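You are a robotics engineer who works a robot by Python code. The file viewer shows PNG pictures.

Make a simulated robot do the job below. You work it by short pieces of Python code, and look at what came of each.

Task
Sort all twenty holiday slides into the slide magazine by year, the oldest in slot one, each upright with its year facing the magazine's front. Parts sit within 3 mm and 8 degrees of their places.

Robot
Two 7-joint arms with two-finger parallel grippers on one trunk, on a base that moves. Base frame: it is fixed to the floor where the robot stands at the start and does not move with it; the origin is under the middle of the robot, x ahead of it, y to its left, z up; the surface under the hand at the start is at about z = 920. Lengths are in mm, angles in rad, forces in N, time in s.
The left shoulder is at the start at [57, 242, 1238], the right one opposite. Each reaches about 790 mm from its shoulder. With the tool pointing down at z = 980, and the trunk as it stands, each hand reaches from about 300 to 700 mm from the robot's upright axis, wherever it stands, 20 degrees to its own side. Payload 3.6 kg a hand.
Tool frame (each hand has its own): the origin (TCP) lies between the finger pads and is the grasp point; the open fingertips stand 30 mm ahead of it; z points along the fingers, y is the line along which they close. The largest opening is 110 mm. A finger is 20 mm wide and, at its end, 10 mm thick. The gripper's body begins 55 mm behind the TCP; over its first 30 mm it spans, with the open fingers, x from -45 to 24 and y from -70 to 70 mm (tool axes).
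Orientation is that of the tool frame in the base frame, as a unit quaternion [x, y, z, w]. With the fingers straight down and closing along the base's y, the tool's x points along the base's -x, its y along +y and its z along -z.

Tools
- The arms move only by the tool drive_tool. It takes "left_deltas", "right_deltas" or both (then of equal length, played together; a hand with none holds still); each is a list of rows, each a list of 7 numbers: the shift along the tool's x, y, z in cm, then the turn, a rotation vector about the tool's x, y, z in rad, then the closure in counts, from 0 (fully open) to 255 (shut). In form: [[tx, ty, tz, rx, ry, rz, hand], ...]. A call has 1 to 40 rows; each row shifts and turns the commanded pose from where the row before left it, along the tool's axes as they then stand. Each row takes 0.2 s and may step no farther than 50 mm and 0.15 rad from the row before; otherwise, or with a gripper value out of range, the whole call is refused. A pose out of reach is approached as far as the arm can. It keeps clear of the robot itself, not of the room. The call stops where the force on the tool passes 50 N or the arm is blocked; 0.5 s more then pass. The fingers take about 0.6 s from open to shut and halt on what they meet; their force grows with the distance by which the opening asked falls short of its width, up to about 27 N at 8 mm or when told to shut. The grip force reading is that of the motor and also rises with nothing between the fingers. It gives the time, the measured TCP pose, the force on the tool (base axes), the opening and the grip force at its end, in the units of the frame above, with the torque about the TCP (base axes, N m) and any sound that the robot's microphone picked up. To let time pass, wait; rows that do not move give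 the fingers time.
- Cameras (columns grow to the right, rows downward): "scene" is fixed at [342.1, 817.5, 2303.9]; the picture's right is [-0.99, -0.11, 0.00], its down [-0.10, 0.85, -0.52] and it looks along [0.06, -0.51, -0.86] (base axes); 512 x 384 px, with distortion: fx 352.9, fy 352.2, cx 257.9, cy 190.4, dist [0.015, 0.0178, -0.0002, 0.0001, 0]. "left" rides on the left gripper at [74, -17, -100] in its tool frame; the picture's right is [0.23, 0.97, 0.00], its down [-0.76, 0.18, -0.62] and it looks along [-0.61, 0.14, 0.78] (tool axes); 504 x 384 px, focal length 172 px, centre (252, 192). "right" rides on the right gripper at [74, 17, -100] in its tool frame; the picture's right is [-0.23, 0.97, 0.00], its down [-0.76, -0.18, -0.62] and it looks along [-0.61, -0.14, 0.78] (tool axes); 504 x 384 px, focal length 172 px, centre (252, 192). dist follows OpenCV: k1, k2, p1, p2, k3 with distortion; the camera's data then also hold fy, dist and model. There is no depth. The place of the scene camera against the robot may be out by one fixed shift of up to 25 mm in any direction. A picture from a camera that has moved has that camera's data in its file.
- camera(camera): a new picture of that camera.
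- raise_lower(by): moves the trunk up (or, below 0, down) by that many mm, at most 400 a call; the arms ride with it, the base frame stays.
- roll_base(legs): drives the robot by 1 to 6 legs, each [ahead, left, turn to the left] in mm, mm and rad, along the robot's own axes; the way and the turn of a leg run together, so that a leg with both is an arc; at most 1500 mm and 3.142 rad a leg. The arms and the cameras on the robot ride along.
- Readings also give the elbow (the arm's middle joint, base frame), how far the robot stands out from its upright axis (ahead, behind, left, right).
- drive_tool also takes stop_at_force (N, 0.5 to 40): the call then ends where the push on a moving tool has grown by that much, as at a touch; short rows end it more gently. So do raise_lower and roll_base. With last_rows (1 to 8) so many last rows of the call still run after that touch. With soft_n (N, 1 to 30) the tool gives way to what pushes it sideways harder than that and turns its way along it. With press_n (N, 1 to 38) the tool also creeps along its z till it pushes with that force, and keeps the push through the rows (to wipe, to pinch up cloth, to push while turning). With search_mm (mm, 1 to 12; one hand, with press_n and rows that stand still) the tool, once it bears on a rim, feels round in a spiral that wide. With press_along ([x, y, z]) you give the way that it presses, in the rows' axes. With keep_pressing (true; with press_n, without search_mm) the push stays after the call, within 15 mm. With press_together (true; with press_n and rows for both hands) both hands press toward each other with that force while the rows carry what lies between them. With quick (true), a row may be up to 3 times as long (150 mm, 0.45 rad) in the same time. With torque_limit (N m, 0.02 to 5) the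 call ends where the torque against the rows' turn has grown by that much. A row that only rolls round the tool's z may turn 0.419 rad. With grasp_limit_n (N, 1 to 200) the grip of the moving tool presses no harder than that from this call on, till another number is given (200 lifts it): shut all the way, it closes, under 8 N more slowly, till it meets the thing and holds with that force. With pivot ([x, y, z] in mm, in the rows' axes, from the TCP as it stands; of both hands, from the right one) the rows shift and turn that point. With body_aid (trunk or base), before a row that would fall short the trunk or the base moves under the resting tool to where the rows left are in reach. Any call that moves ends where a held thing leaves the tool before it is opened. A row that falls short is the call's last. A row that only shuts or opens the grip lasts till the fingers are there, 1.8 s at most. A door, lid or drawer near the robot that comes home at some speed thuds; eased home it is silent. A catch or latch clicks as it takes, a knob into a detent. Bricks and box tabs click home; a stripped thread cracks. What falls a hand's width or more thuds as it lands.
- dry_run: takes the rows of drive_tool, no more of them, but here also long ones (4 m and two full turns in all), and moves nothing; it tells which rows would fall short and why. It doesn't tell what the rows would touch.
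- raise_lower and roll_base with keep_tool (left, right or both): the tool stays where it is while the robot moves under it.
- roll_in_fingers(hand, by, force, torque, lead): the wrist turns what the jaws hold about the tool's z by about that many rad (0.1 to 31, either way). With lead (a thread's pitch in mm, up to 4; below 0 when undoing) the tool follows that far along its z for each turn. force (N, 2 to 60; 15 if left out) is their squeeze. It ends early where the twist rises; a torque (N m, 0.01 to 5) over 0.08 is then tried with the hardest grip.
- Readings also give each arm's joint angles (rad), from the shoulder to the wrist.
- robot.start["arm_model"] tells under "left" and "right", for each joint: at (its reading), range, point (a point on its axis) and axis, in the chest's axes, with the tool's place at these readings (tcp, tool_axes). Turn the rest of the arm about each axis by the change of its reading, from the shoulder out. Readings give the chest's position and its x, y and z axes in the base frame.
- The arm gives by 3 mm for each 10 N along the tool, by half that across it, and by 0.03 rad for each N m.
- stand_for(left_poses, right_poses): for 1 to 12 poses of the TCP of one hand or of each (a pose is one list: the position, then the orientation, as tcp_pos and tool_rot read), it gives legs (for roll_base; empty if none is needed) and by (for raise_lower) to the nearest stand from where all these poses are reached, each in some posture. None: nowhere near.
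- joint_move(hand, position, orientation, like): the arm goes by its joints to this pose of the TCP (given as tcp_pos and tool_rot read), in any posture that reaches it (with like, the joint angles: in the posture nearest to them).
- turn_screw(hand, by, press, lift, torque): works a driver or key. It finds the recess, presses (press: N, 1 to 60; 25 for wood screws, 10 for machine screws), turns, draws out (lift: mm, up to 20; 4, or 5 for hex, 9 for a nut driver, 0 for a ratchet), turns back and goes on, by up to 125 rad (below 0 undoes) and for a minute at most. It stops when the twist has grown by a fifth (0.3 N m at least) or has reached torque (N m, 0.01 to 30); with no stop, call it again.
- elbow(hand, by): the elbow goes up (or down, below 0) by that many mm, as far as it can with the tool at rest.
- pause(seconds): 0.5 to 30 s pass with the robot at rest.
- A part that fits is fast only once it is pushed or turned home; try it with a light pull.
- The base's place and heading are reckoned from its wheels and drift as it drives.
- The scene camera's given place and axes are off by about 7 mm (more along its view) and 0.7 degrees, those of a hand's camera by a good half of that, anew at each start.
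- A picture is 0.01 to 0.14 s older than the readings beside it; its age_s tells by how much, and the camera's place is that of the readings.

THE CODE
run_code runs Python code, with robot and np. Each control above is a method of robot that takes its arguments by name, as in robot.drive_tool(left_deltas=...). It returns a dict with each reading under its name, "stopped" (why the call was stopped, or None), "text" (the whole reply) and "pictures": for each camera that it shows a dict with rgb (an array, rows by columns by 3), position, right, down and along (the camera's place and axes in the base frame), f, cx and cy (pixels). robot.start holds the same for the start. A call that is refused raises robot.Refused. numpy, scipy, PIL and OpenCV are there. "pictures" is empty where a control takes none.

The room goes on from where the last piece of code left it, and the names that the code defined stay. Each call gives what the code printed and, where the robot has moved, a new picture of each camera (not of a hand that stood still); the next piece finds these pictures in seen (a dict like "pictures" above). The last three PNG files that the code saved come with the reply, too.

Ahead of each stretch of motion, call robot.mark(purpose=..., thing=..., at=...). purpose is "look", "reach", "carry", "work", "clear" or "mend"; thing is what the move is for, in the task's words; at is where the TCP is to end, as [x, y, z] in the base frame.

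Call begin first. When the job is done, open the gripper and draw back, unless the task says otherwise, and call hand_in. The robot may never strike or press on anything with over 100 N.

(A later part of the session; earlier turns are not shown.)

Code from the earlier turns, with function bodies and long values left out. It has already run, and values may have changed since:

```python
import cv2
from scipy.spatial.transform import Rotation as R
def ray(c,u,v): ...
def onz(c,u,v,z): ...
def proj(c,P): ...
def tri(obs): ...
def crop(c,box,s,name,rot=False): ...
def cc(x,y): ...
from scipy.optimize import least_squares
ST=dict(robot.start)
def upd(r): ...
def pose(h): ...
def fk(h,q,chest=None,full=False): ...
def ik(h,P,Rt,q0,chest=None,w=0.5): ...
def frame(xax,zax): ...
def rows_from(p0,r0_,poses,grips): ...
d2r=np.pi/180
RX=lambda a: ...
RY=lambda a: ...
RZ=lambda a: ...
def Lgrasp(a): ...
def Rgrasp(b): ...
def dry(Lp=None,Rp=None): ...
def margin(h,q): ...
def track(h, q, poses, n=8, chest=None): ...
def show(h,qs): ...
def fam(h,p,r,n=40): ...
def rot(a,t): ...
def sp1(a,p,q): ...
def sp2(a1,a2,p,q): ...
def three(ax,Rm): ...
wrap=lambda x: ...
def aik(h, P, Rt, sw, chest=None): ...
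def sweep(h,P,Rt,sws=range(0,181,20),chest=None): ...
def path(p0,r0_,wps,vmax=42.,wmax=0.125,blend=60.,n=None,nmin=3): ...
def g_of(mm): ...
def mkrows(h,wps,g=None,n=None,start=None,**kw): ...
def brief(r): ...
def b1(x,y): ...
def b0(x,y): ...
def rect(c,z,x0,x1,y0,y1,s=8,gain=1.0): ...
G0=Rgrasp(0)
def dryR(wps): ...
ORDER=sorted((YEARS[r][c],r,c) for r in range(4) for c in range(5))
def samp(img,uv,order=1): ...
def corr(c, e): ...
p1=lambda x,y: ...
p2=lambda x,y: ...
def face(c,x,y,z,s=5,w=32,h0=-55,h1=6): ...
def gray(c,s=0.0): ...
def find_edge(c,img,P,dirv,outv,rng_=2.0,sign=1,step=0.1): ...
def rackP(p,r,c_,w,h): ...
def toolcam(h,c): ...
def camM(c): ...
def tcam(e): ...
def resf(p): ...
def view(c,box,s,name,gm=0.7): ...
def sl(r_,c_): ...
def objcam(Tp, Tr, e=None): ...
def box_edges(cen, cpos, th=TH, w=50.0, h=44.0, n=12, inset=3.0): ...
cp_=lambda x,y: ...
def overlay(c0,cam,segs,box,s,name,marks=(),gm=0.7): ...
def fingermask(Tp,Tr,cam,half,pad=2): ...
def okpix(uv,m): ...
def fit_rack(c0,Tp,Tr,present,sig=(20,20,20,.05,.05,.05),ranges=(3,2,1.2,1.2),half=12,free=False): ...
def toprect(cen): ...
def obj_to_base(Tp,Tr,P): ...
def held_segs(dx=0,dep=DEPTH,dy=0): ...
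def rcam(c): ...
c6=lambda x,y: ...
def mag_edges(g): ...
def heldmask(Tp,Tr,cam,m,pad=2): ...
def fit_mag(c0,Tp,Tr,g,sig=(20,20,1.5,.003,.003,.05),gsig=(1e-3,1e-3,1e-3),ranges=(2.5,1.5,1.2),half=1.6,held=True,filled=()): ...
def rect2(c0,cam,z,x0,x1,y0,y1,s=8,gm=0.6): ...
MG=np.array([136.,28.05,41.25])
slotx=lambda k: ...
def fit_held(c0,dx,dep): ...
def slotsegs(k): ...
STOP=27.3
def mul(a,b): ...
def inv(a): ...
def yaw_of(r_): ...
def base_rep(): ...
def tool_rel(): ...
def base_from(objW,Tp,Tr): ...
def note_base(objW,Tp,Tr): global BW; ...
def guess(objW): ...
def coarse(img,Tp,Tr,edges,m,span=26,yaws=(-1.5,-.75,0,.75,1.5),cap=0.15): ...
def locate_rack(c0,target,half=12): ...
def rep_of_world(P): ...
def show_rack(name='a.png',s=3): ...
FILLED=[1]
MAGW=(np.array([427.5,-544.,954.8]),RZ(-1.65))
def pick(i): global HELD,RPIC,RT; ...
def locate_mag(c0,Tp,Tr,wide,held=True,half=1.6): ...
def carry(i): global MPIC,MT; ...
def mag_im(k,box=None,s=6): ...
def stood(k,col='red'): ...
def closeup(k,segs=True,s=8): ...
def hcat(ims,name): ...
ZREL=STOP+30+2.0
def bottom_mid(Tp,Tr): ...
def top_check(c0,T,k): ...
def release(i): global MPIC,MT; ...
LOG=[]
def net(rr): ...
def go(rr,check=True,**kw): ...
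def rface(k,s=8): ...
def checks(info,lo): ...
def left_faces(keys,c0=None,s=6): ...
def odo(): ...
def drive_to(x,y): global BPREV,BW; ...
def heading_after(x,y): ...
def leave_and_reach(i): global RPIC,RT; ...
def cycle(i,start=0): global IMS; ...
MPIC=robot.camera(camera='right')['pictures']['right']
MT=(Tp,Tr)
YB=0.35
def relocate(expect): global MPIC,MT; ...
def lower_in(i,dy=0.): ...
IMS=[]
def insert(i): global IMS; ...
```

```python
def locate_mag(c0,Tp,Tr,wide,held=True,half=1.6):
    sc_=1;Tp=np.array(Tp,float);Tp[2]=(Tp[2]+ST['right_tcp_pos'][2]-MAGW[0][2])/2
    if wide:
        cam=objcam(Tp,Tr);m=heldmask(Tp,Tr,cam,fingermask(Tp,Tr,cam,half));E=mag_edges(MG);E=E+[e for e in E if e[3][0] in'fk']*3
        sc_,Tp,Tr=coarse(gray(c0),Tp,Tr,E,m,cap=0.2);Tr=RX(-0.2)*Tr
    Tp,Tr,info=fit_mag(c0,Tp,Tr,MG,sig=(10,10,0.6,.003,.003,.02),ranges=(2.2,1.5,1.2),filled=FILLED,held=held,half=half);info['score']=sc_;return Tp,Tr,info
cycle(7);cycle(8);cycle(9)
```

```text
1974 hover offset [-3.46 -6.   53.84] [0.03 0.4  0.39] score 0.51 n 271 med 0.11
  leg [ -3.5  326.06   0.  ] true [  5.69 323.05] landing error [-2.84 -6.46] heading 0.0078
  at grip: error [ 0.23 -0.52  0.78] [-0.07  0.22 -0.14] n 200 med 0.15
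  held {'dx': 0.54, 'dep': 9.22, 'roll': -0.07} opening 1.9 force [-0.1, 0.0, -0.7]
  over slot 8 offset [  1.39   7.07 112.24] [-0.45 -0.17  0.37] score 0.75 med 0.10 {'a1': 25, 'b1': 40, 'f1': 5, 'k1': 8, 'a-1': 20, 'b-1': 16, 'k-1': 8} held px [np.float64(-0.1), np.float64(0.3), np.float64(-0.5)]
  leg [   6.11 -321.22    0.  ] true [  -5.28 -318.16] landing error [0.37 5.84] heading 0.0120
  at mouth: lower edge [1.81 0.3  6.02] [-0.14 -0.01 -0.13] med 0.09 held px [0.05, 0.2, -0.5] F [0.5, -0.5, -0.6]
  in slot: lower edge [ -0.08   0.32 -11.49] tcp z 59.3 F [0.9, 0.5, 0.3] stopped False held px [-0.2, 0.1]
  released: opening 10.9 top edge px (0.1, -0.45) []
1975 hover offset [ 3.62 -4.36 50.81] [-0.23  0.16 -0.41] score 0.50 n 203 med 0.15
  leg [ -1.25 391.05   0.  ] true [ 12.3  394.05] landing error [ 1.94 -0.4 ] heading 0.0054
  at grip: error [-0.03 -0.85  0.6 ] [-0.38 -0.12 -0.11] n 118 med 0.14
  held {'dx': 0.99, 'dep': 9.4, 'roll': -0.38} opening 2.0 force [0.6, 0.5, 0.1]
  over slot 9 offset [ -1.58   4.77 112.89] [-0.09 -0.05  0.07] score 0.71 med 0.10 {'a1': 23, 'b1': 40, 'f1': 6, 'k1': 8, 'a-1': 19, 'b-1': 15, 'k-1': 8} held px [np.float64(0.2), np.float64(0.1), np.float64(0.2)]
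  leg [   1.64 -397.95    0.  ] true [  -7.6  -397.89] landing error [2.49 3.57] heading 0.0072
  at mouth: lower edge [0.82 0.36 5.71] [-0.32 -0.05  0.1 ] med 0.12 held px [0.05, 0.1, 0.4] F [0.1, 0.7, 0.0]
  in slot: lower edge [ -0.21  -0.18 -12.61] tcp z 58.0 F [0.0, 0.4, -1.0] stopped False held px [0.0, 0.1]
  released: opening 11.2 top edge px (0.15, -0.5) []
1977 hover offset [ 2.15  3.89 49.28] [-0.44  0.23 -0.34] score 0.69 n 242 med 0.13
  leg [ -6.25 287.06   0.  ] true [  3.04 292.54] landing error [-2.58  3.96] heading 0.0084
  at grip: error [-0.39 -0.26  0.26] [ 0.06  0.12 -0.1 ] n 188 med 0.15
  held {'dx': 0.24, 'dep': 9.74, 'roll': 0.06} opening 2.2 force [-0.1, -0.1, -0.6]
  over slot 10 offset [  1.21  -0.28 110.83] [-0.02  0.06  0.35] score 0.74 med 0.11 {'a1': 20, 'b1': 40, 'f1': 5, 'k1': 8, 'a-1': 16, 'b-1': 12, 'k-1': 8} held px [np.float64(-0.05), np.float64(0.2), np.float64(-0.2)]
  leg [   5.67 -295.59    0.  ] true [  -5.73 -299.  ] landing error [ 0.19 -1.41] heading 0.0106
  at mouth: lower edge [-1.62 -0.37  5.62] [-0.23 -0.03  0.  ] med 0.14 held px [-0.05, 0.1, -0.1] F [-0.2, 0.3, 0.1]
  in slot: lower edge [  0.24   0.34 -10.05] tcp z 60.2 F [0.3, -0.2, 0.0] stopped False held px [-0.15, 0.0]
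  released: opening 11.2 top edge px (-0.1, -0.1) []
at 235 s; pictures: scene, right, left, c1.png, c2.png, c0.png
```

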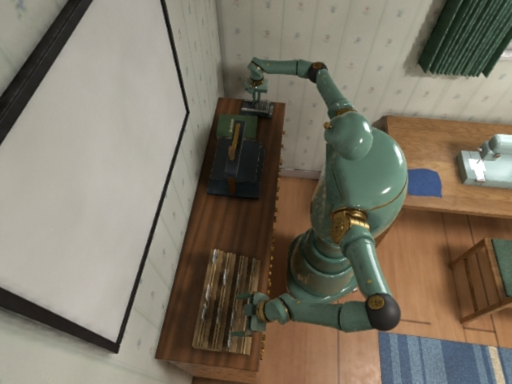

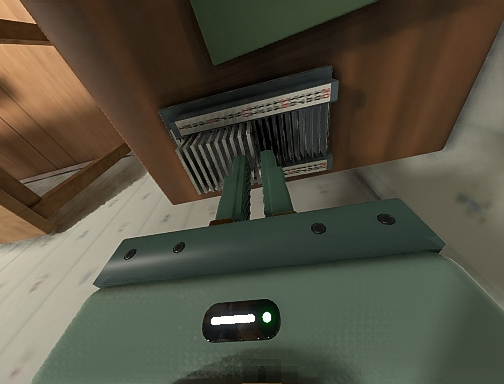

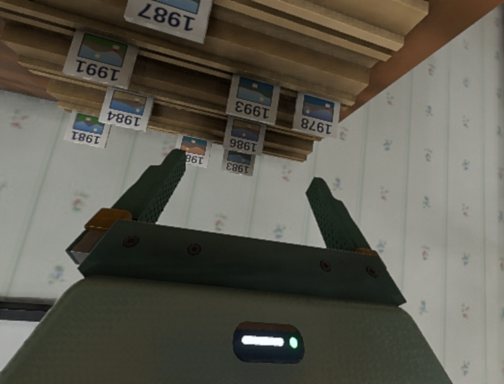

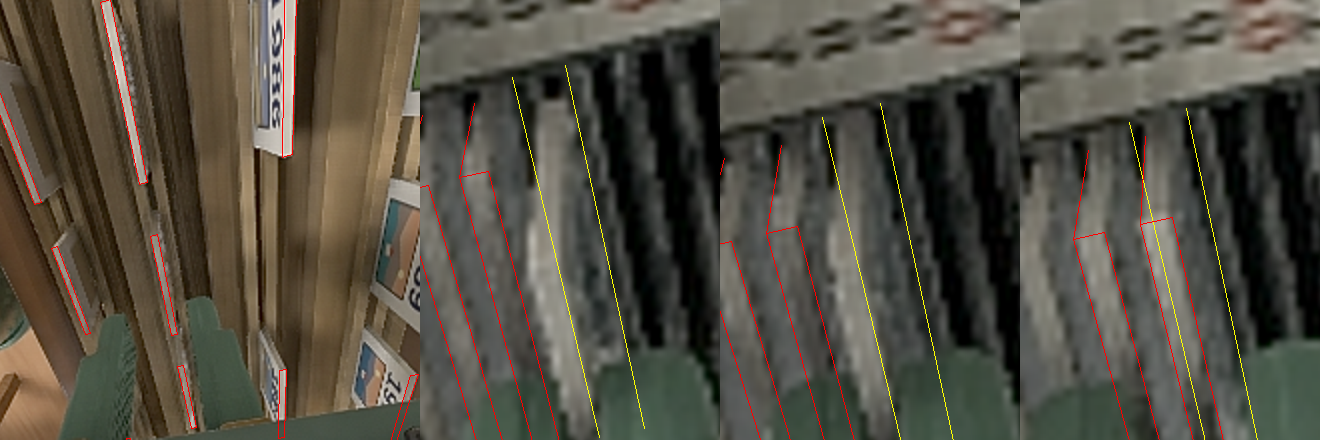

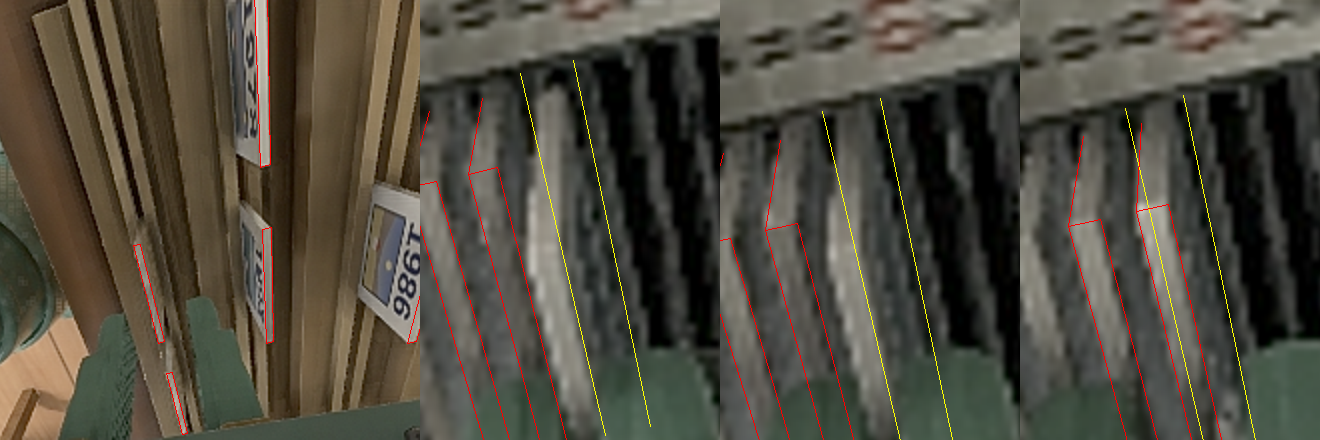

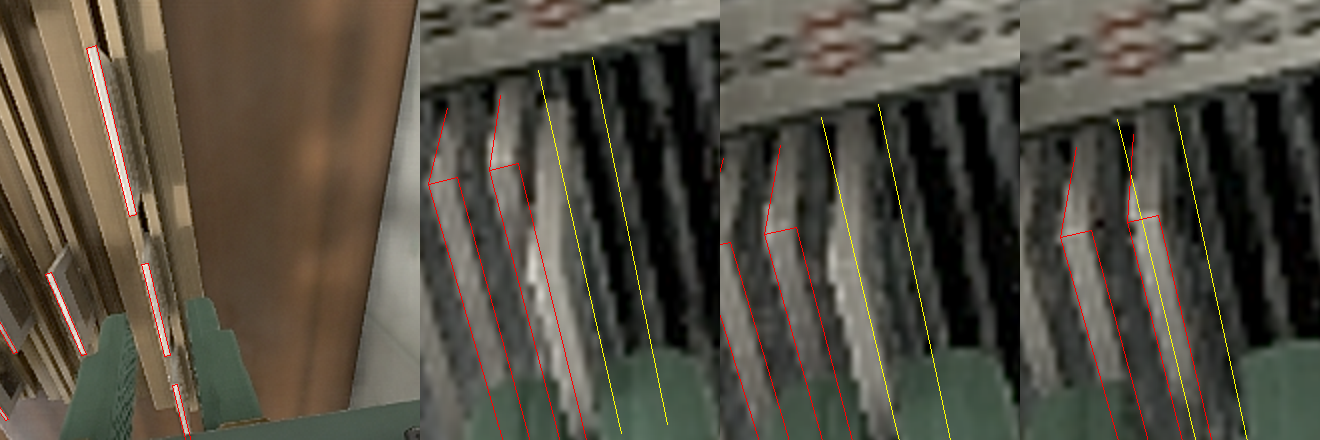

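```python
ZREL=STOP+30+2.4
def insert(i):
    global IMS
    k=i+1;name=f'holiday slide {ORDER[i][0]}';Tp,Tr=MT;IMS=[closeup(k)];Gt=RX(-0.15)*G0
    tgt=np.array([slotx(k)+0.1,YB,5.])-Gt.apply([HELD['dx'],0.1,80-HELD['dep']]);lat=np.linalg.norm((Tp-tgt)[:2]);assert lat<26
    ps=path(Tp,Tr,[(np.r_[tgt[:2],Tp[2]-6],Gt,5),(tgt,Gt)] if lat>1.5 else [(tgt,Gt)],vmax=9. if lat>4 else 12.)
    robot.mark(purpose='carry',thing=name,at=obj_to_base(Tp,Tr,np.r_[tgt[:2],ZREL]).tolist())
    r=go(rows_from(Tp,Tr,ps,[255]*len(ps)))
    Tp,Tr,info=relocate((tgt,Gt));IMS.append(closeup(k))
    e=bottom_mid(Tp,Tr)-[slotx(k),0,0];hp=[x if x is None else float(x) for x in fit_held(MPIC,HELD['dx'],HELD['dep'])]
    print('  at mouth: lower edge',e,(Tr*G0.inv()).as_rotvec()/d2r,'med %.2f'%info['med'],'held px',hp,'F',r['right_force'])
    assert abs(e[0])<2.8 and abs(e[1])<3,'mouth pose off'
    lower_in(i)
cycle(10);cycle(11);cycle(12)
```

```text
1978 hover offset [ 1.24 -3.02 51.61] [ 0.04 -0.2   0.11] score 0.49 n 90 med 0.15
  leg [ -0.49 470.35   0.  ] true [ 12.65 472.32] landing error [ 1.82 -2.47] heading 0.0096
  at grip: error [-0.54 -1.    0.03] [-0.15  0.11  0.66] n 34 med 0.16
  held {'dx': 1.04, 'dep': 9.98, 'roll': -0.15} opening 2.1 force [-0.3, -0.9, 0.5]
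  over slot 11 offset [ -1.65  -8.78 112.23] [-0.03  0.24  0.02] score 0.70 med 0.10 {'a1': 19, 'b1': 40, 'f1': 5, 'k1': 8, 'a-1': 19, 'b-1': 15, 'k-1': 8} held px [np.float64(0.0), np.float64(-0.2), np.float64(0.1)]
  leg [  -0.81 -468.27    0.  ] true [ -11.05 -479.46] landing error [ 1.39 -7.03] heading 0.0098
  at mouth: lower edge [-0.64  0.49  5.37] [-0.18 -0.03 -0.03] med 0.12 held px [-0.05, -0.1, 0.0] F [0.3, 0.4, -0.3]
  in slot: lower edge [ -0.19   0.51 -10.74] tcp z 59.3 F [1.4, 0.4, 0.8] stopped False held px [-0.25, -0.2]
  released: opening 11.2 top edge px (0.8, -1.0) []
1979 hover offset [ 0.1   0.1  47.07] [-0.21 -0.35  0.11] score 0.63 n 104 med 0.13
  leg [ -5.07 201.16   0.  ] true [  4.03 199.64] landing error [-2.54 -2.27] heading 0.0134
  at grip: error [-0.02 -0.42  0.57] [-0.28 -0.09  0.07] n 69 med 0.12
  held {'dx': 0.52, 'dep': 9.43, 'roll': -0.28} opening 2.0 force [0.9, 0.1, 0.2]
  over slot 12 offset [  3.69  -0.87 112.41] [-0.26 -0.04  0.32] score 0.64 med 0.10 {'a1': 17, 'b1': 40, 'f1': 5, 'k1': 8, 'a-1': 11, 'b-1': 7, 'k-1': 8} held px [np.float64(0.05), np.float64(0.1), np.float64(-0.4)]
  leg [   5.19 -193.85    0.  ] true [  -5.52 -198.16] landing error [ 0.6  -4.08] heading 0.0164
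  at mouth: lower edge [-0.02 -0.18  6.43] [-0.25 -0.08 -0.08] med 0.07 held px [0.05, 0.2, -0.5] F [0.3, 0.1, -1.0]
  in slot: lower edge [ -0.35  -0.42 -11.86] tcp z 58.7 F [0.1, 0.9, -0.7] stopped False held px [-0.1, 0.2]
  released: opening 11.5 top edge px (1.3, -1.6) []
1981 hover offset [-1.53  0.56 50.49] [-0.22  0.12  0.24] score 0.72 n 121 med 0.15
  leg [ -3.87 229.25  -0.02] true [  9.67 231.5 ] landing error [0.48 0.89] heading 0.0026
  at grip: error [ 0.06 -0.46 -0.59] [-0.29  0.16 -0.08] n 110 med 0.18
  held {'dx': 0.56, 'dep': 10.59, 'roll': -0.29} opening 2.3 force [-0.3, -0.7, 0.4]
  over slot 13 offset [ -2.09  -2.38 112.52] [-0.4  -0.1  -0.05] score 0.67 med 0.08 {'a1': 15, 'b1': 40, 'f1': 7, 'k1': 8, 'a-1': 12, 'b-1': 11, 'k-1': 8} held px [np.float64(0.5), np.float64(0.2), np.float64(0.8)]
  leg [   4.18 -227.61    0.  ] true [ -10.16 -232.23] landing error [-3.08 -3.21] heading 0.0016
  at mouth: lower edge [-0.29 -0.57  5.7 ] [-0.23 -0.05 -0.12] med 0.10 held px [0.1, 0.2, 0.6] F [0.1, 0.2, 0.3]
Traceback (most recent call last):
  File "code30", line 11, in cycle
    insert(i);release(i)
    ~~~~~~^^^
  File "code36", line 14, in insert
    lower_in(i)
    ~~~~~~~~^^^
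  File "code32", line 15, in lower_in
    Tp,Tr,info=relocate(ps[-1]);e=bottom_mid(Tp,Tr)-[slotx(k),0,0]
               ~~~~~~~~^^^^^^^^
  File "code32", line 8, in relocate
    assert info['n']>90 and info['med']<0.25 and np.linalg.norm(Tp-g)<4.5,'poor fit'
           ^^^^^^^^^^^^^^^^^^^^^^^^^^^^^^^^^^^^^^^^^^^^^^^^^^^^^^^^^^^^^^
AssertionError: poor fit
at 301 s; pictures: scene, right, left, c1.png, c2.png, c0.png
```

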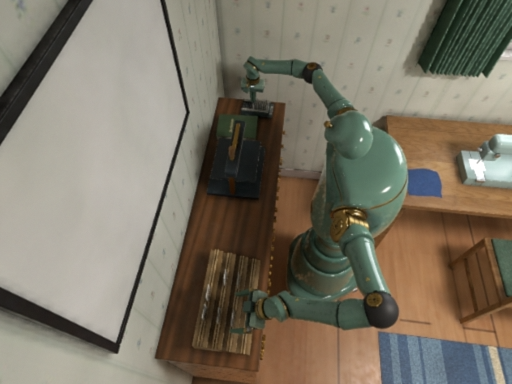

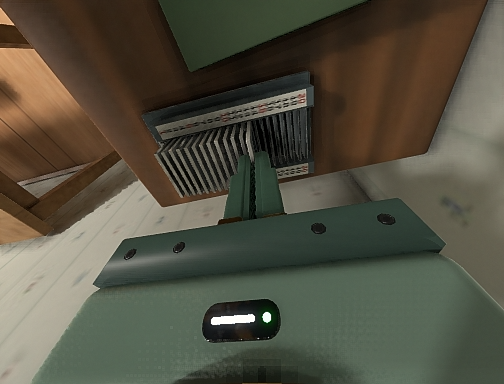

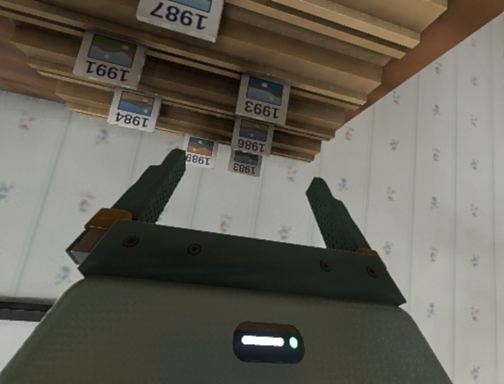

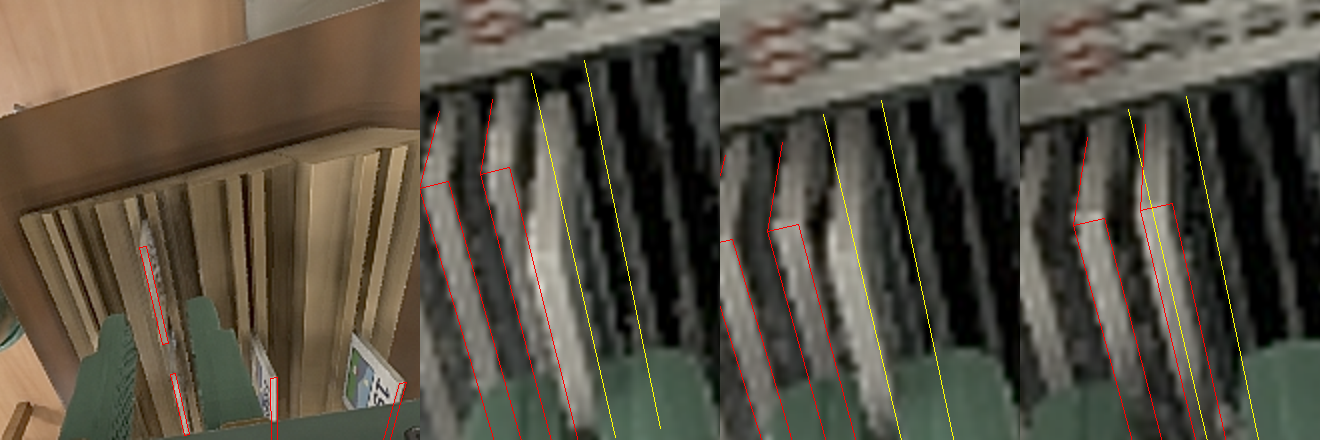

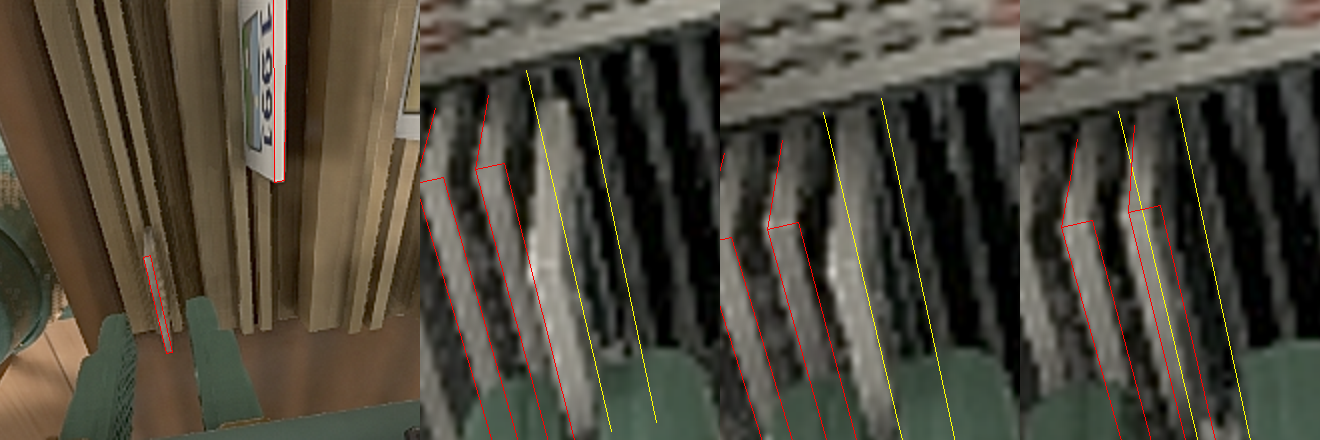

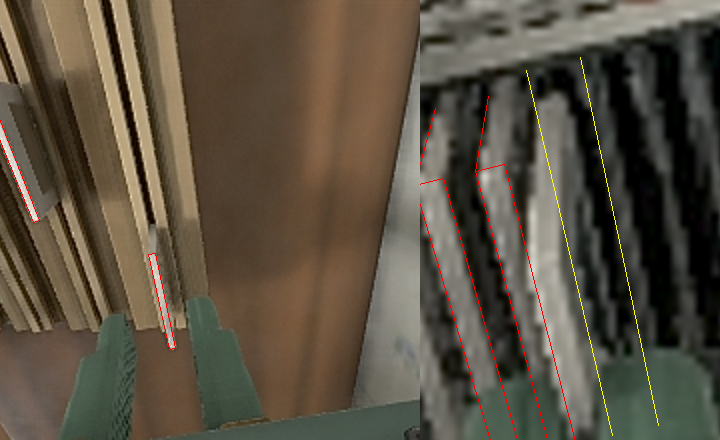

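```python
print(ST['stopped'],ST['right_force'])
Tp,Tr,info=locate_mag(MPIC,*MT,False);print(Tp,info['n'],info['med'],info['cnt'],bottom_mid(Tp,Tr)-[slotx(13),0,0])
def fit_mag(c0,Tp,Tr,g,sig=(20,20,1.5,.003,.003,.05),gsig=(1e-3,1e-3,1e-3),ranges=(2.5,1.5,1.2),half=1.6,held=True,filled=()):
    img=gray(c0);cam=objcam(Tp,Tr);m=fingermask(Tp,Tr,cam,half);p=np.zeros(10)
    if held: m=heldmask(Tp,Tr,cam,m)
    for k in filled:
        V=np.array([[slotx(k)+x,y,z] for x in(-4,4) for y in(-28,15) for z in(-5,STOP+1)]);m2=np.zeros_like(m)
        cv2.fillConvexPoly(m2,cv2.convexHull(np.round(proj(cam,V)-.5).astype(np.int32)),1);m=m|cv2.dilate(m2,np.ones((5,5),np.uint8))
    C=lambda p:objcam(Tp+p[:3],R.from_rotvec(p[3:6])*Tr)
    for rg in ranges:
        cam=C(p);obs=[]
        for i,(P,d,o,tag) in enumerate(mag_edges(g+p[7:])):
            ok=okpix(proj(cam,P),m);idx=np.nonzero(ok)[0]
            if not len(idx): continue
            uv,n,st=find_edge(cam,img,P[ok],d,o,rg,-1);gd=st>0.035
            if gd.any(): obs.append((i,idx[gd],uv[gd],n[gd],np.minimum(st[gd]/0.1,1)))
        def raw(p):
            E=mag_edges(g+p[7:]);cam=C(p);return np.concatenate([((proj(cam,E[i][0][idx])-uv)*n).sum(1)+p[6] for i,idx,uv,n,w in obs])
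        w=np.concatenate([o[4] for o in obs])
        s=least_squares(lambda p:np.r_[raw(p)*w/0.3,p[:6]/sig,p[6]/0.2,p[7:]/gsig],p,loss='soft_l1',x_scale=[1,1,1,.005,.005,.005,.3,1,1,1]);p=s.x
    e=raw(p);cnt={''.join(map(str,mag_edges(g)[o[0]][3])):len(o[1]) for o in obs}
    return Tp+p[:3],R.from_rotvec(p[3:6])*Tr,dict(p=p,g=g+p[7:],n=len(e),med=np.median(np.abs(e)),uv=np.concatenate([o[2] for o in obs]),e=e,cnt=cnt)
Tp,Tr,info=locate_mag(MPIC,*MT,False);MT=(Tp,Tr);print(Tp,info['n'],info['med'],info['cnt'],bottom_mid(Tp,Tr)-[slotx(13),0,0])
cam=objcam(*MT);overlay(MPIC,cam,slotsegs(13)+[q for j in FILLED for q in stood(j)],(135,65,325,205),8,'a.png',[(info['uv'],'lime')])
```

```text
None [-0.5, -2.3, 0.1]
[84.74 -0.29 59.4 ] 89 0.10853094377504857 {'a1': 13, 'b1': 40, 'f1': 6, 'k1': 8, 'a-1': 7, 'b-1': 7, 'k-1': 8} [ -0.24   0.1  -10.01]
[84.76 -0.34 59.32] 115 0.13707503433447588 {'a1': 37, 'b1': 40, 'f1': 8, 'k1': 8, 'a-1': 7, 'b-1': 7, 'k-1': 8} [ -0.25   0.04 -10.09]
at 301 s; pictures: a.png
```

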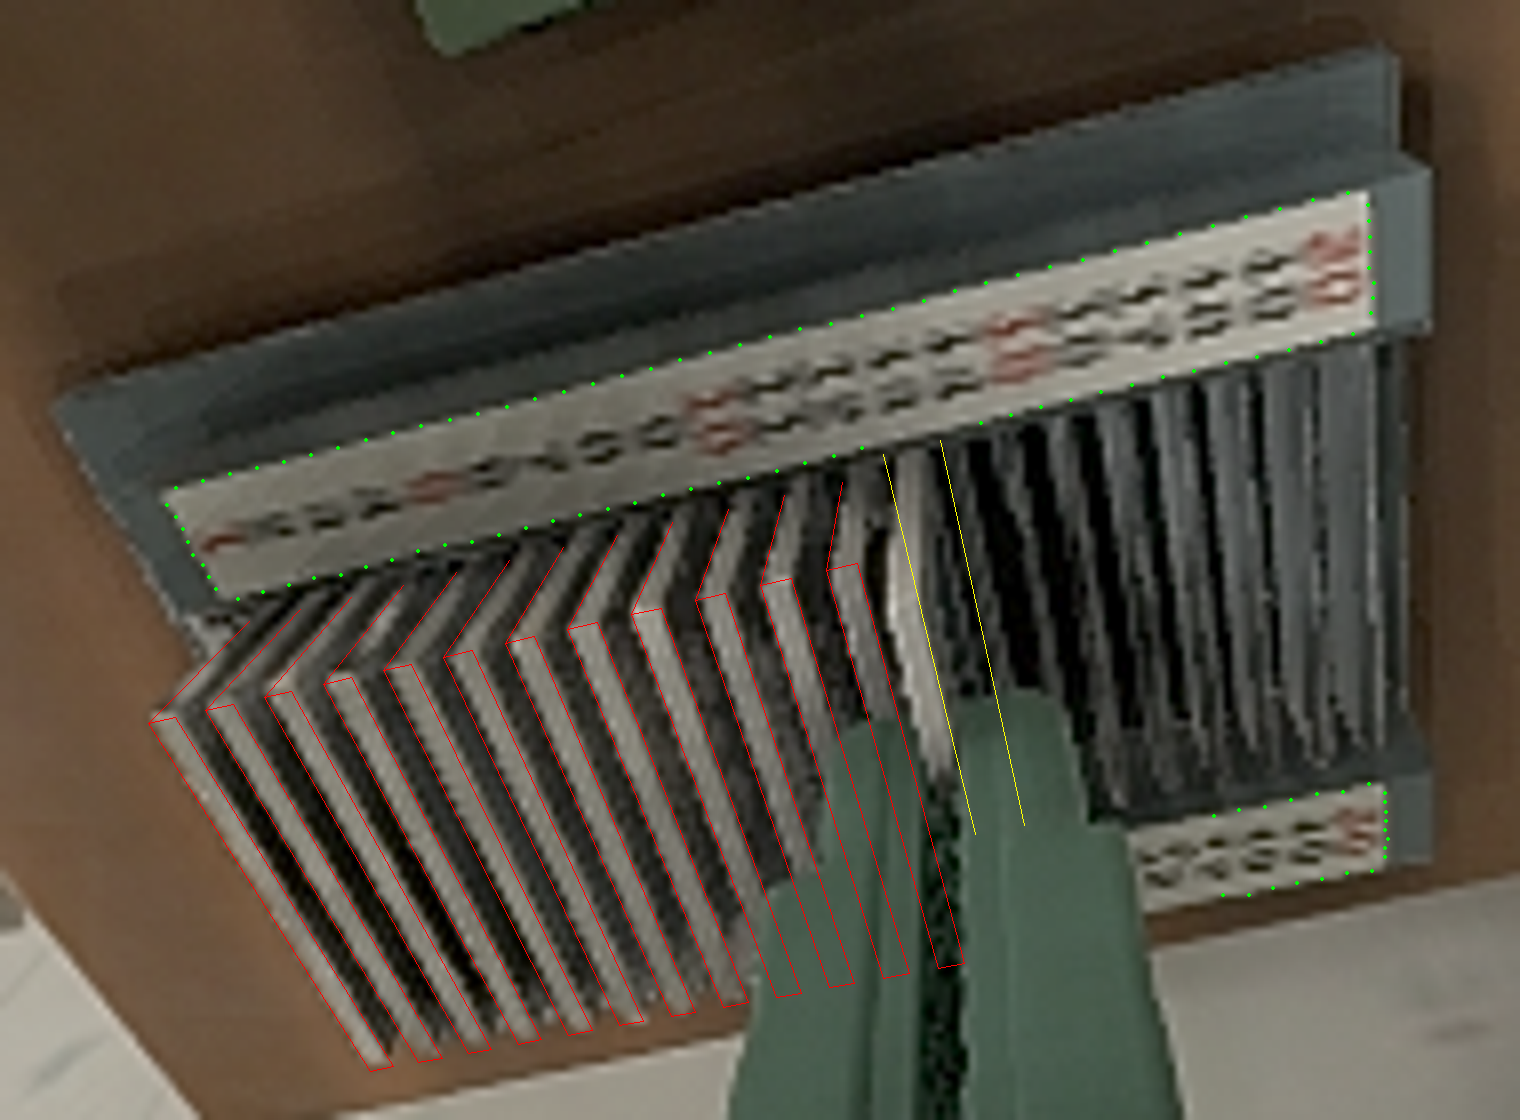

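```python
def relocate(expect):
    global MT,MPIC
    a,n_,b=LOG[-1];Tp,Tr=MT;g=Tp+Tr.apply(a[1].inv().apply(b[0]-a[0]))
    if np.linalg.norm(g-expect[0])<3.5: g=(g+expect[0])/2
    MPIC=robot.camera(camera='right')['pictures']['right'];Tp,Tr,info=locate_mag(MPIC,g,expect[1],False);MT=(Tp,Tr)
    assert info['n']>75 and info['cnt'].get('f1',0)>3 and info['cnt'].get('k1',0)>3 and info['med']<0.25 and np.linalg.norm(Tp-g)<4.5,'poor fit'
    return Tp,Tr,info
def cycle(i,start=0):
    global IMS
    IMS=[];ims=[]
    try:
        if start<=0:
            info=leave_and_reach(i);ims.append(show_rack(None,2).crop((90,0,510,440)));checks(info,0.35)
            assert np.abs((RT[0]-sl(*ORDER[i][1:]))[:2]).max()<12,'far from the expected place'
        if start<=1: pick(i)
        if start<=2:
            info=carry(i);checks(info,0.45)
        insert(i);release(i)
        e=top_check(MPIC,MT,i+1);assert abs(e[0])<1.7,'has not settled?'
    finally:
        hcat(ims+[im.crop((100,180,400,620)) for im in IMS[1:]],f'c{i%3}.png')
FILLED.append(13);release(12);e=top_check(MPIC,MT,13);IMS[-1].crop((100,180,400,620)).save('a.png');assert abs(e[0])<1.7
cycle(13);cycle(14)
```

```text
released: opening 11.2 top edge px (-0.65, 0.75) []
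1983 hover offset [-0.87 -2.71 49.06] [-0.08  0.09  0.33] score 0.58 n 152 med 0.15
  leg [ -1.7  436.96   0.  ] true [ 12.99 439.46] landing error [ 3.2  -1.89] heading 0.0044
  at grip: error [0.27 0.09 0.29] [-0.1   0.19 -0.11] n 111 med 0.15
  held {'dx': -0.06, 'dep': 9.7, 'roll': -0.1} opening 2.1 force [0.4, -0.2, -0.4]
  over slot 14 offset [ -1.05   7.38 110.82] [-0.26  0.13 -0.04] score 0.70 med 0.14 {'a1': 40, 'b1': 40, 'f1': 8, 'k1': 8, 'a-1': 9, 'b-1': 5, 'k-1': 8} held px [np.float64(0.65), np.float64(0.4), np.float64(0.7)]
  leg [   0.57 -433.51    0.  ] true [ -13.75 -430.97] landing error [-2.64  6.74] heading 0.0034
  at mouth: lower edge [-0.17  0.2   5.66] [-0.22 -0.04 -0.08] med 0.08 held px [0.35, 0.5, 0.6] F [0.2, 0.6, -0.7]
  in slot: lower edge [ -0.41  -0.33 -10.1 ] tcp z 60.2 F [-0.2, -1.6, -0.5] stopped False held px [0.35, 0.4]
  released: opening 11.2 top edge px (0.65, -0.8) []
1984 hover offset [ 1.47 -0.32 47.76] [-0.29 -0.07 -0.62] score 0.78 n 142 med 0.13
  leg [ -2.07 260.8    0.  ] true [  9.09 265.98] landing error [-0.47  3.18] heading -0.0035
  at grip: error [ 0.03 -0.01  0.2 ] [-0.33 -0.   -0.1 ] n 109 med 0.19
  held {'dx': 0.13, 'dep': 9.8, 'roll': -0.33} opening 2.3 force [-0.7, 0.7, 0.7]
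  over slot 15 offset [ -1.52  -3.64 113.08] [-0.22 -0.2  -0.34] score 0.74 med 0.13 {'a1': 40, 'b1': 40, 'f1': 8, 'k1': 8, 'a-1': 10, 'b-1': 7, 'k-1': 8} held px [np.float64(0.2), np.float64(0.3), np.float64(0.1)]
  leg [   7.03 -271.97    0.  ] true [  -2.26 -275.03] landing error [ 2.31 -0.77] heading -0.0042
  at mouth: lower edge [-0.39  1.23  4.76] [-0.19  0.    0.12] med 0.11 held px [-0.05, 0.1, 0.0] F [-0.1, -0.2, 0.1]
  in slot: lower edge [ -0.31   0.53 -10.39] tcp z 59.8 F [0.1, 0.6, 0.2] stopped False held px [-0.05, -0.1]
  released: opening 11.2 top edge px (0.2, -0.6) []
at 349 s; pictures: scene, right, left, a.png, c1.png, c2.png
```

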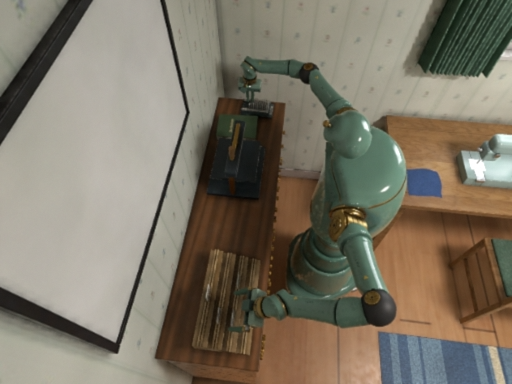

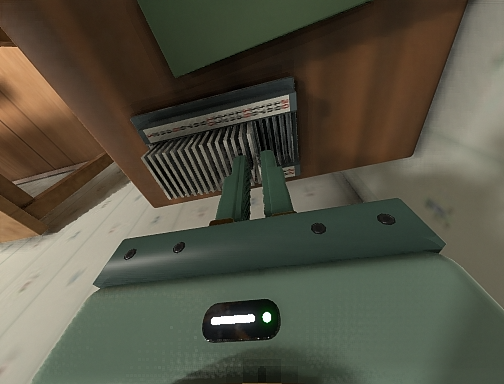

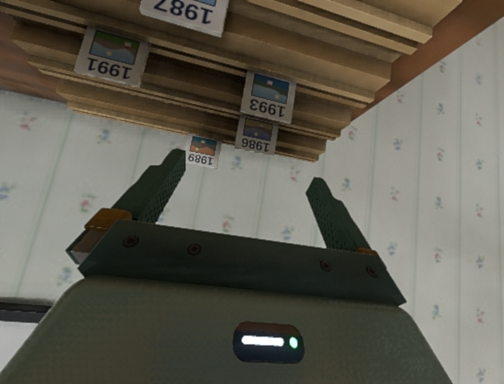

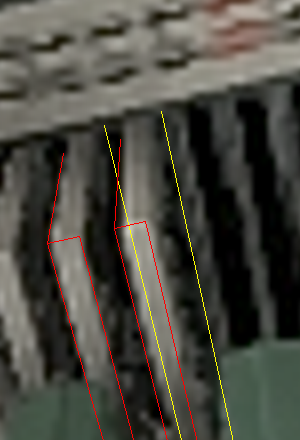

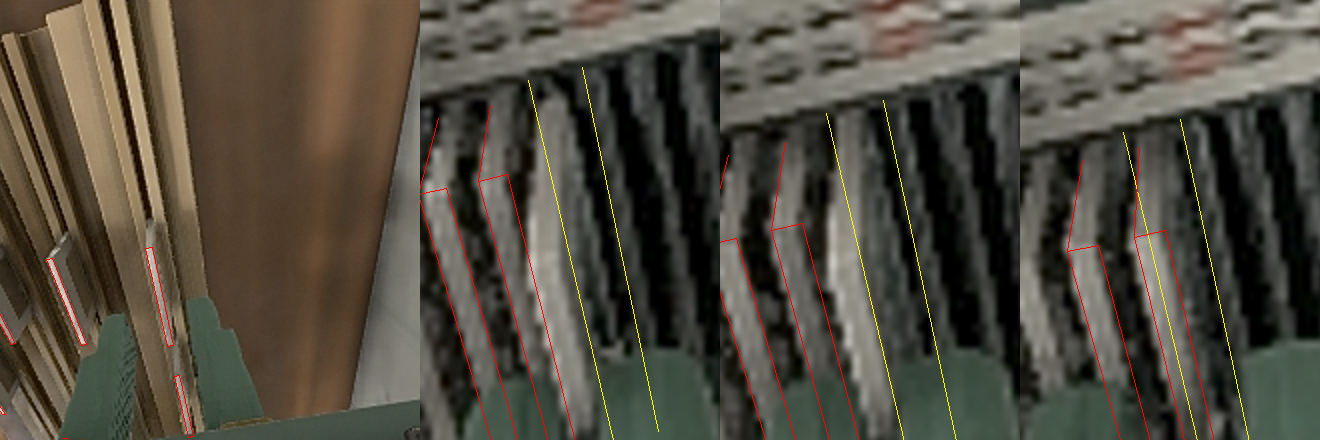

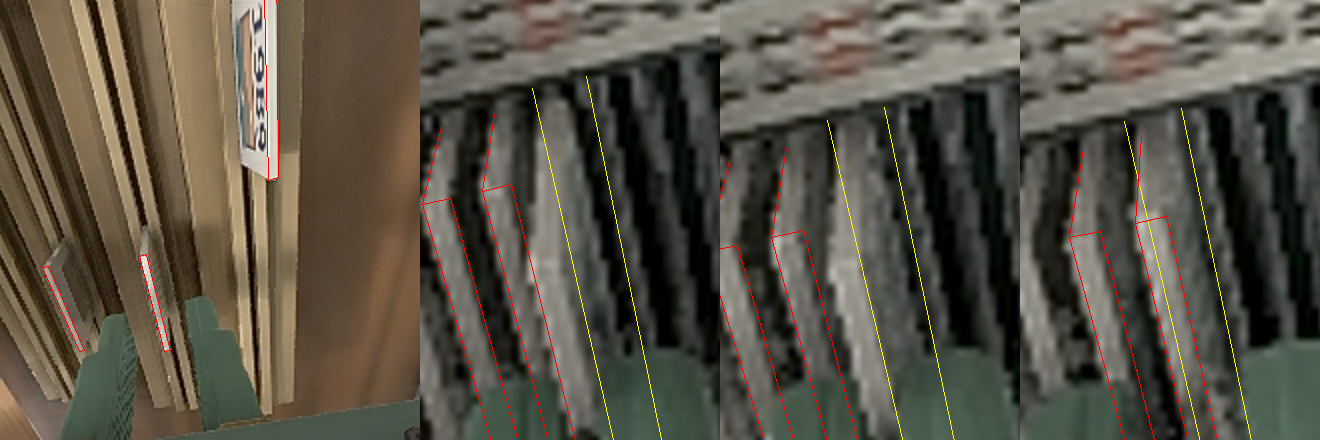

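```python
def lower_in(i,dy=0.):
    k=i+1;Tp,Tr=MT;e=bottom_mid(Tp,Tr)-[slotx(k)+0.15,YB+dy,0];xy=Tp[:2]-e[:2];h=Tp[2]-ZREL
    fr=[.15,.4,.65,.87,1.] if h>11 else [0.,.3,.7,1.]
    ps=[(np.r_[xy,Tp[2]-h*f],Tr) for f in fr]
    r=go(rows_from(Tp,Tr,ps,[255]*len(ps)),False,stop_at_force=8)
    Tp,Tr,info=relocate(ps[-1]);e=bottom_mid(Tp,Tr)-[slotx(k),0,0]
    print('  in slot: lower edge',e,'tcp z %.1f'%Tp[2],'F',r['right_force'],'stopped',bool(r['stopped']),'held px',[x if x is None else float(x) for x in fit_held(MPIC,HELD['dx'],HELD['dep'])[:2]])
    IMS.append(closeup(k))
    assert r['stopped'] is None and e[2]<-7.5 and abs(e[0])<1.5,'not in the slot'
    FILLED.append(k)
cycle(15);cycle(16)
```

```text
1986 hover offset [ 3.56 -7.98 48.91] [ 0.07  0.11 -0.52] score 0.63 n 107 med 0.11
  leg [ -9.84 408.25   0.  ] true [  2.15 407.39] landing error [ 0.19 -4.46] heading -0.0161
  at grip: error [ 0.12 -0.38  0.09] [-0.13 -0.05 -0.2 ] n 74 med 0.12
  held {'dx': 0.42, 'dep': 9.91, 'roll': -0.13} opening 2.0 force [0.5, 0.1, 0.0]
  over slot 16 offset [  3.21  11.09 113.69] [-0.07 -0.06 -0.01] score 0.62 med 0.15 {'a1': 37, 'b1': 40, 'f1': 8, 'k1': 8, 'a-1': 3} held px [np.float64(0.2), np.float64(0.7), np.float64(0.7)]
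  leg [  12.15 -404.8     0.  ] true [   1.48 -398.38] landing error [1.28 9.76] heading -0.0112
  at mouth: lower edge [-0.07  0.64  4.2 ] [-0.12  0.03 -0.03] med 0.09 held px [0.2, 0.2, 2.2] F [0.5, -0.2, 0.4]
  in slot: lower edge [  0.36  -0.32 -10.19] tcp z 59.9 F [-1.5, -0.3, -1.0] stopped False held px [0.3, 0.2]
  released: opening 10.9 top edge px (-0.7, 0.3) []
1987 hover offset [-3.52 -2.3  47.33] [-0.44 -0.23  0.43] score 0.59 n 96 med 0.15
  leg [-10.57 330.25   0.  ] true [  0.89 331.91] landing error [-0.13 -0.76] heading -0.0095
  at grip: error [ 1.03 -0.6  -0.47] [-0.01  0.37 -0.13] n 56 med 0.19
  held {'dx': 0.6, 'dep': 10.47, 'roll': -0.01} opening 2.0 force [-0.6, 0.5, 0.9]
  over slot 17 offset [ -2.19  -1.02 112.54] [-0.33  0.   -0.08] score 0.70 med 0.13 {'a1': 40, 'b1': 40, 'f1': 8, 'k1': 8, 'a-1': 3, 'k-1': 8} held px [np.float64(0.0), np.float64(-0.1), np.float64(-0.2)]
  leg [   8.99 -340.71    0.  ] true [  -0.75 -341.25] landing error [1.88 1.91] heading -0.0110
  at mouth: lower edge [0.28 0.7  4.16] [-0.17 -0.04 -0.12] med 0.10 held px [-0.1, 0.0, -0.3] F [0.5, 0.1, -0.7]
  in slot: lower edge [-0.02 -0.37 -9.06] tcp z 60.5 F [-0.6, -0.9, -0.3] stopped False held px [-0.05, 0.1]
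  released: opening 11.4 top edge px (0.85, -1.3) []
at 395 s; pictures: scene, right, left, c0.png, c1.png
```

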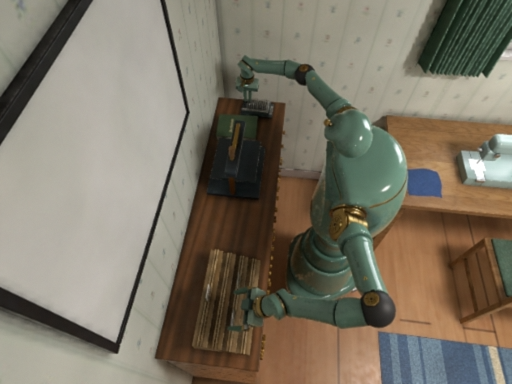

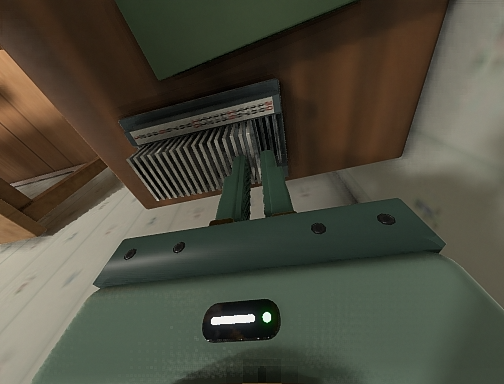

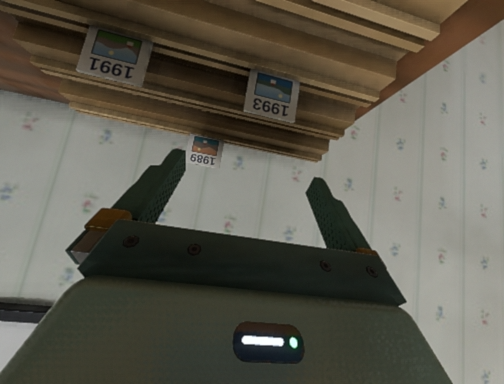

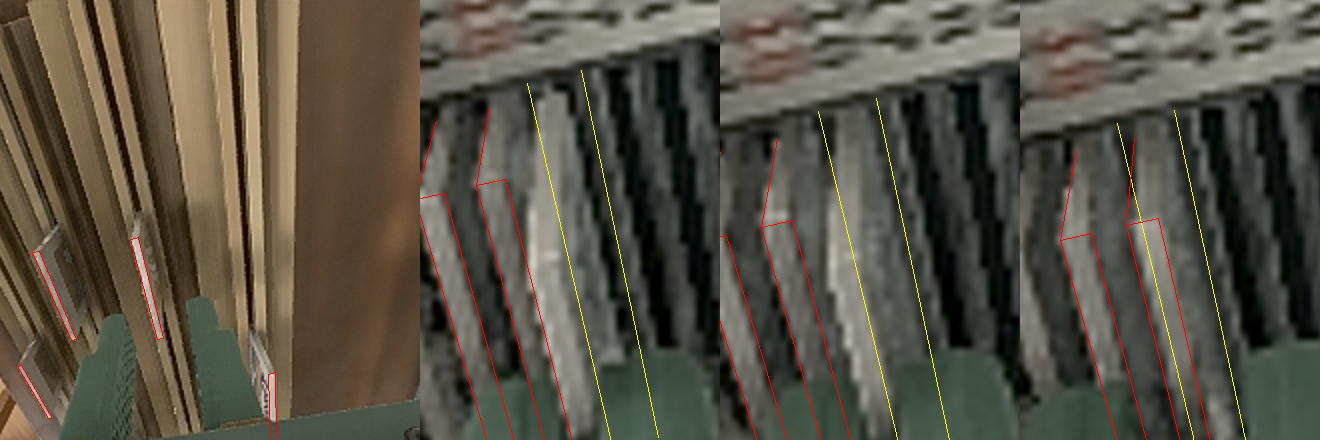

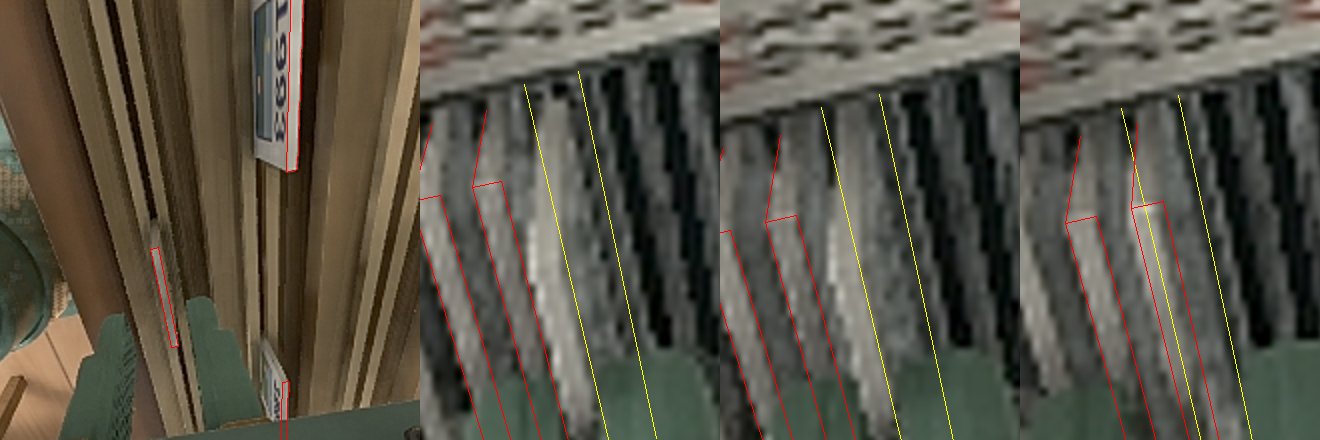

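```python
cycle(17)
info=leave_and_reach(18);show_rack('a.png',3)
```

```text
1989 hover offset [-1.11 -6.07 50.51] [-0.1  -0.16 -0.13] score 0.75 n 97 med 0.18
  leg [-11.58 369.68   0.  ] true [ -0.71 368.19] landing error [-0.77 -4.08] heading -0.0159
  at grip: error [ 0.86  0.46 -1.92] [-0.16  0.37  0.07] n 78 med 0.19
  held {'dx': -0.41, 'dep': 11.92, 'roll': -0.16} opening 2.3 force [0.3, 0.4, -0.1]
  over slot 18 offset [ -0.46   4.11 108.66] [ 0.1  -0.05  0.06] score 0.61 med 0.08 {'a1': 40, 'b1': 40, 'f1': 8, 'k1': 8, 'k-1': 3} held px [np.float64(0.5), np.float64(-0.1), np.float64(1.1)]
  leg [  12.26 -369.16    0.  ] true [   1.33 -367.09] landing error [0.72 4.52] heading -0.0186
  at mouth: lower edge [ 2.21 -0.26  6.75] [-0.13  0.08 -0.04] med 0.10 held px [0.4, -0.1, 1.0] F [0.5, 0.2, 0.1]
  in slot: lower edge [-0.18 -0.13 -8.38] tcp z 59.7 F [-0.7, 0.5, -0.2] stopped False held px [0.3, -0.1]
  released: opening 11.1 top edge px (0.4, -0.7) []
1991 hover offset [ 2.32  1.68 47.85] [-0.36  0.17  0.77] score 0.91 n 39 med 0.19
  leg [ -8.53 269.4    0.02] true [  0.16 266.16] landing error [-0.15 -4.86] heading 0.0126
at 426 s; pictures: scene, right, left, c2.png, a.png
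```

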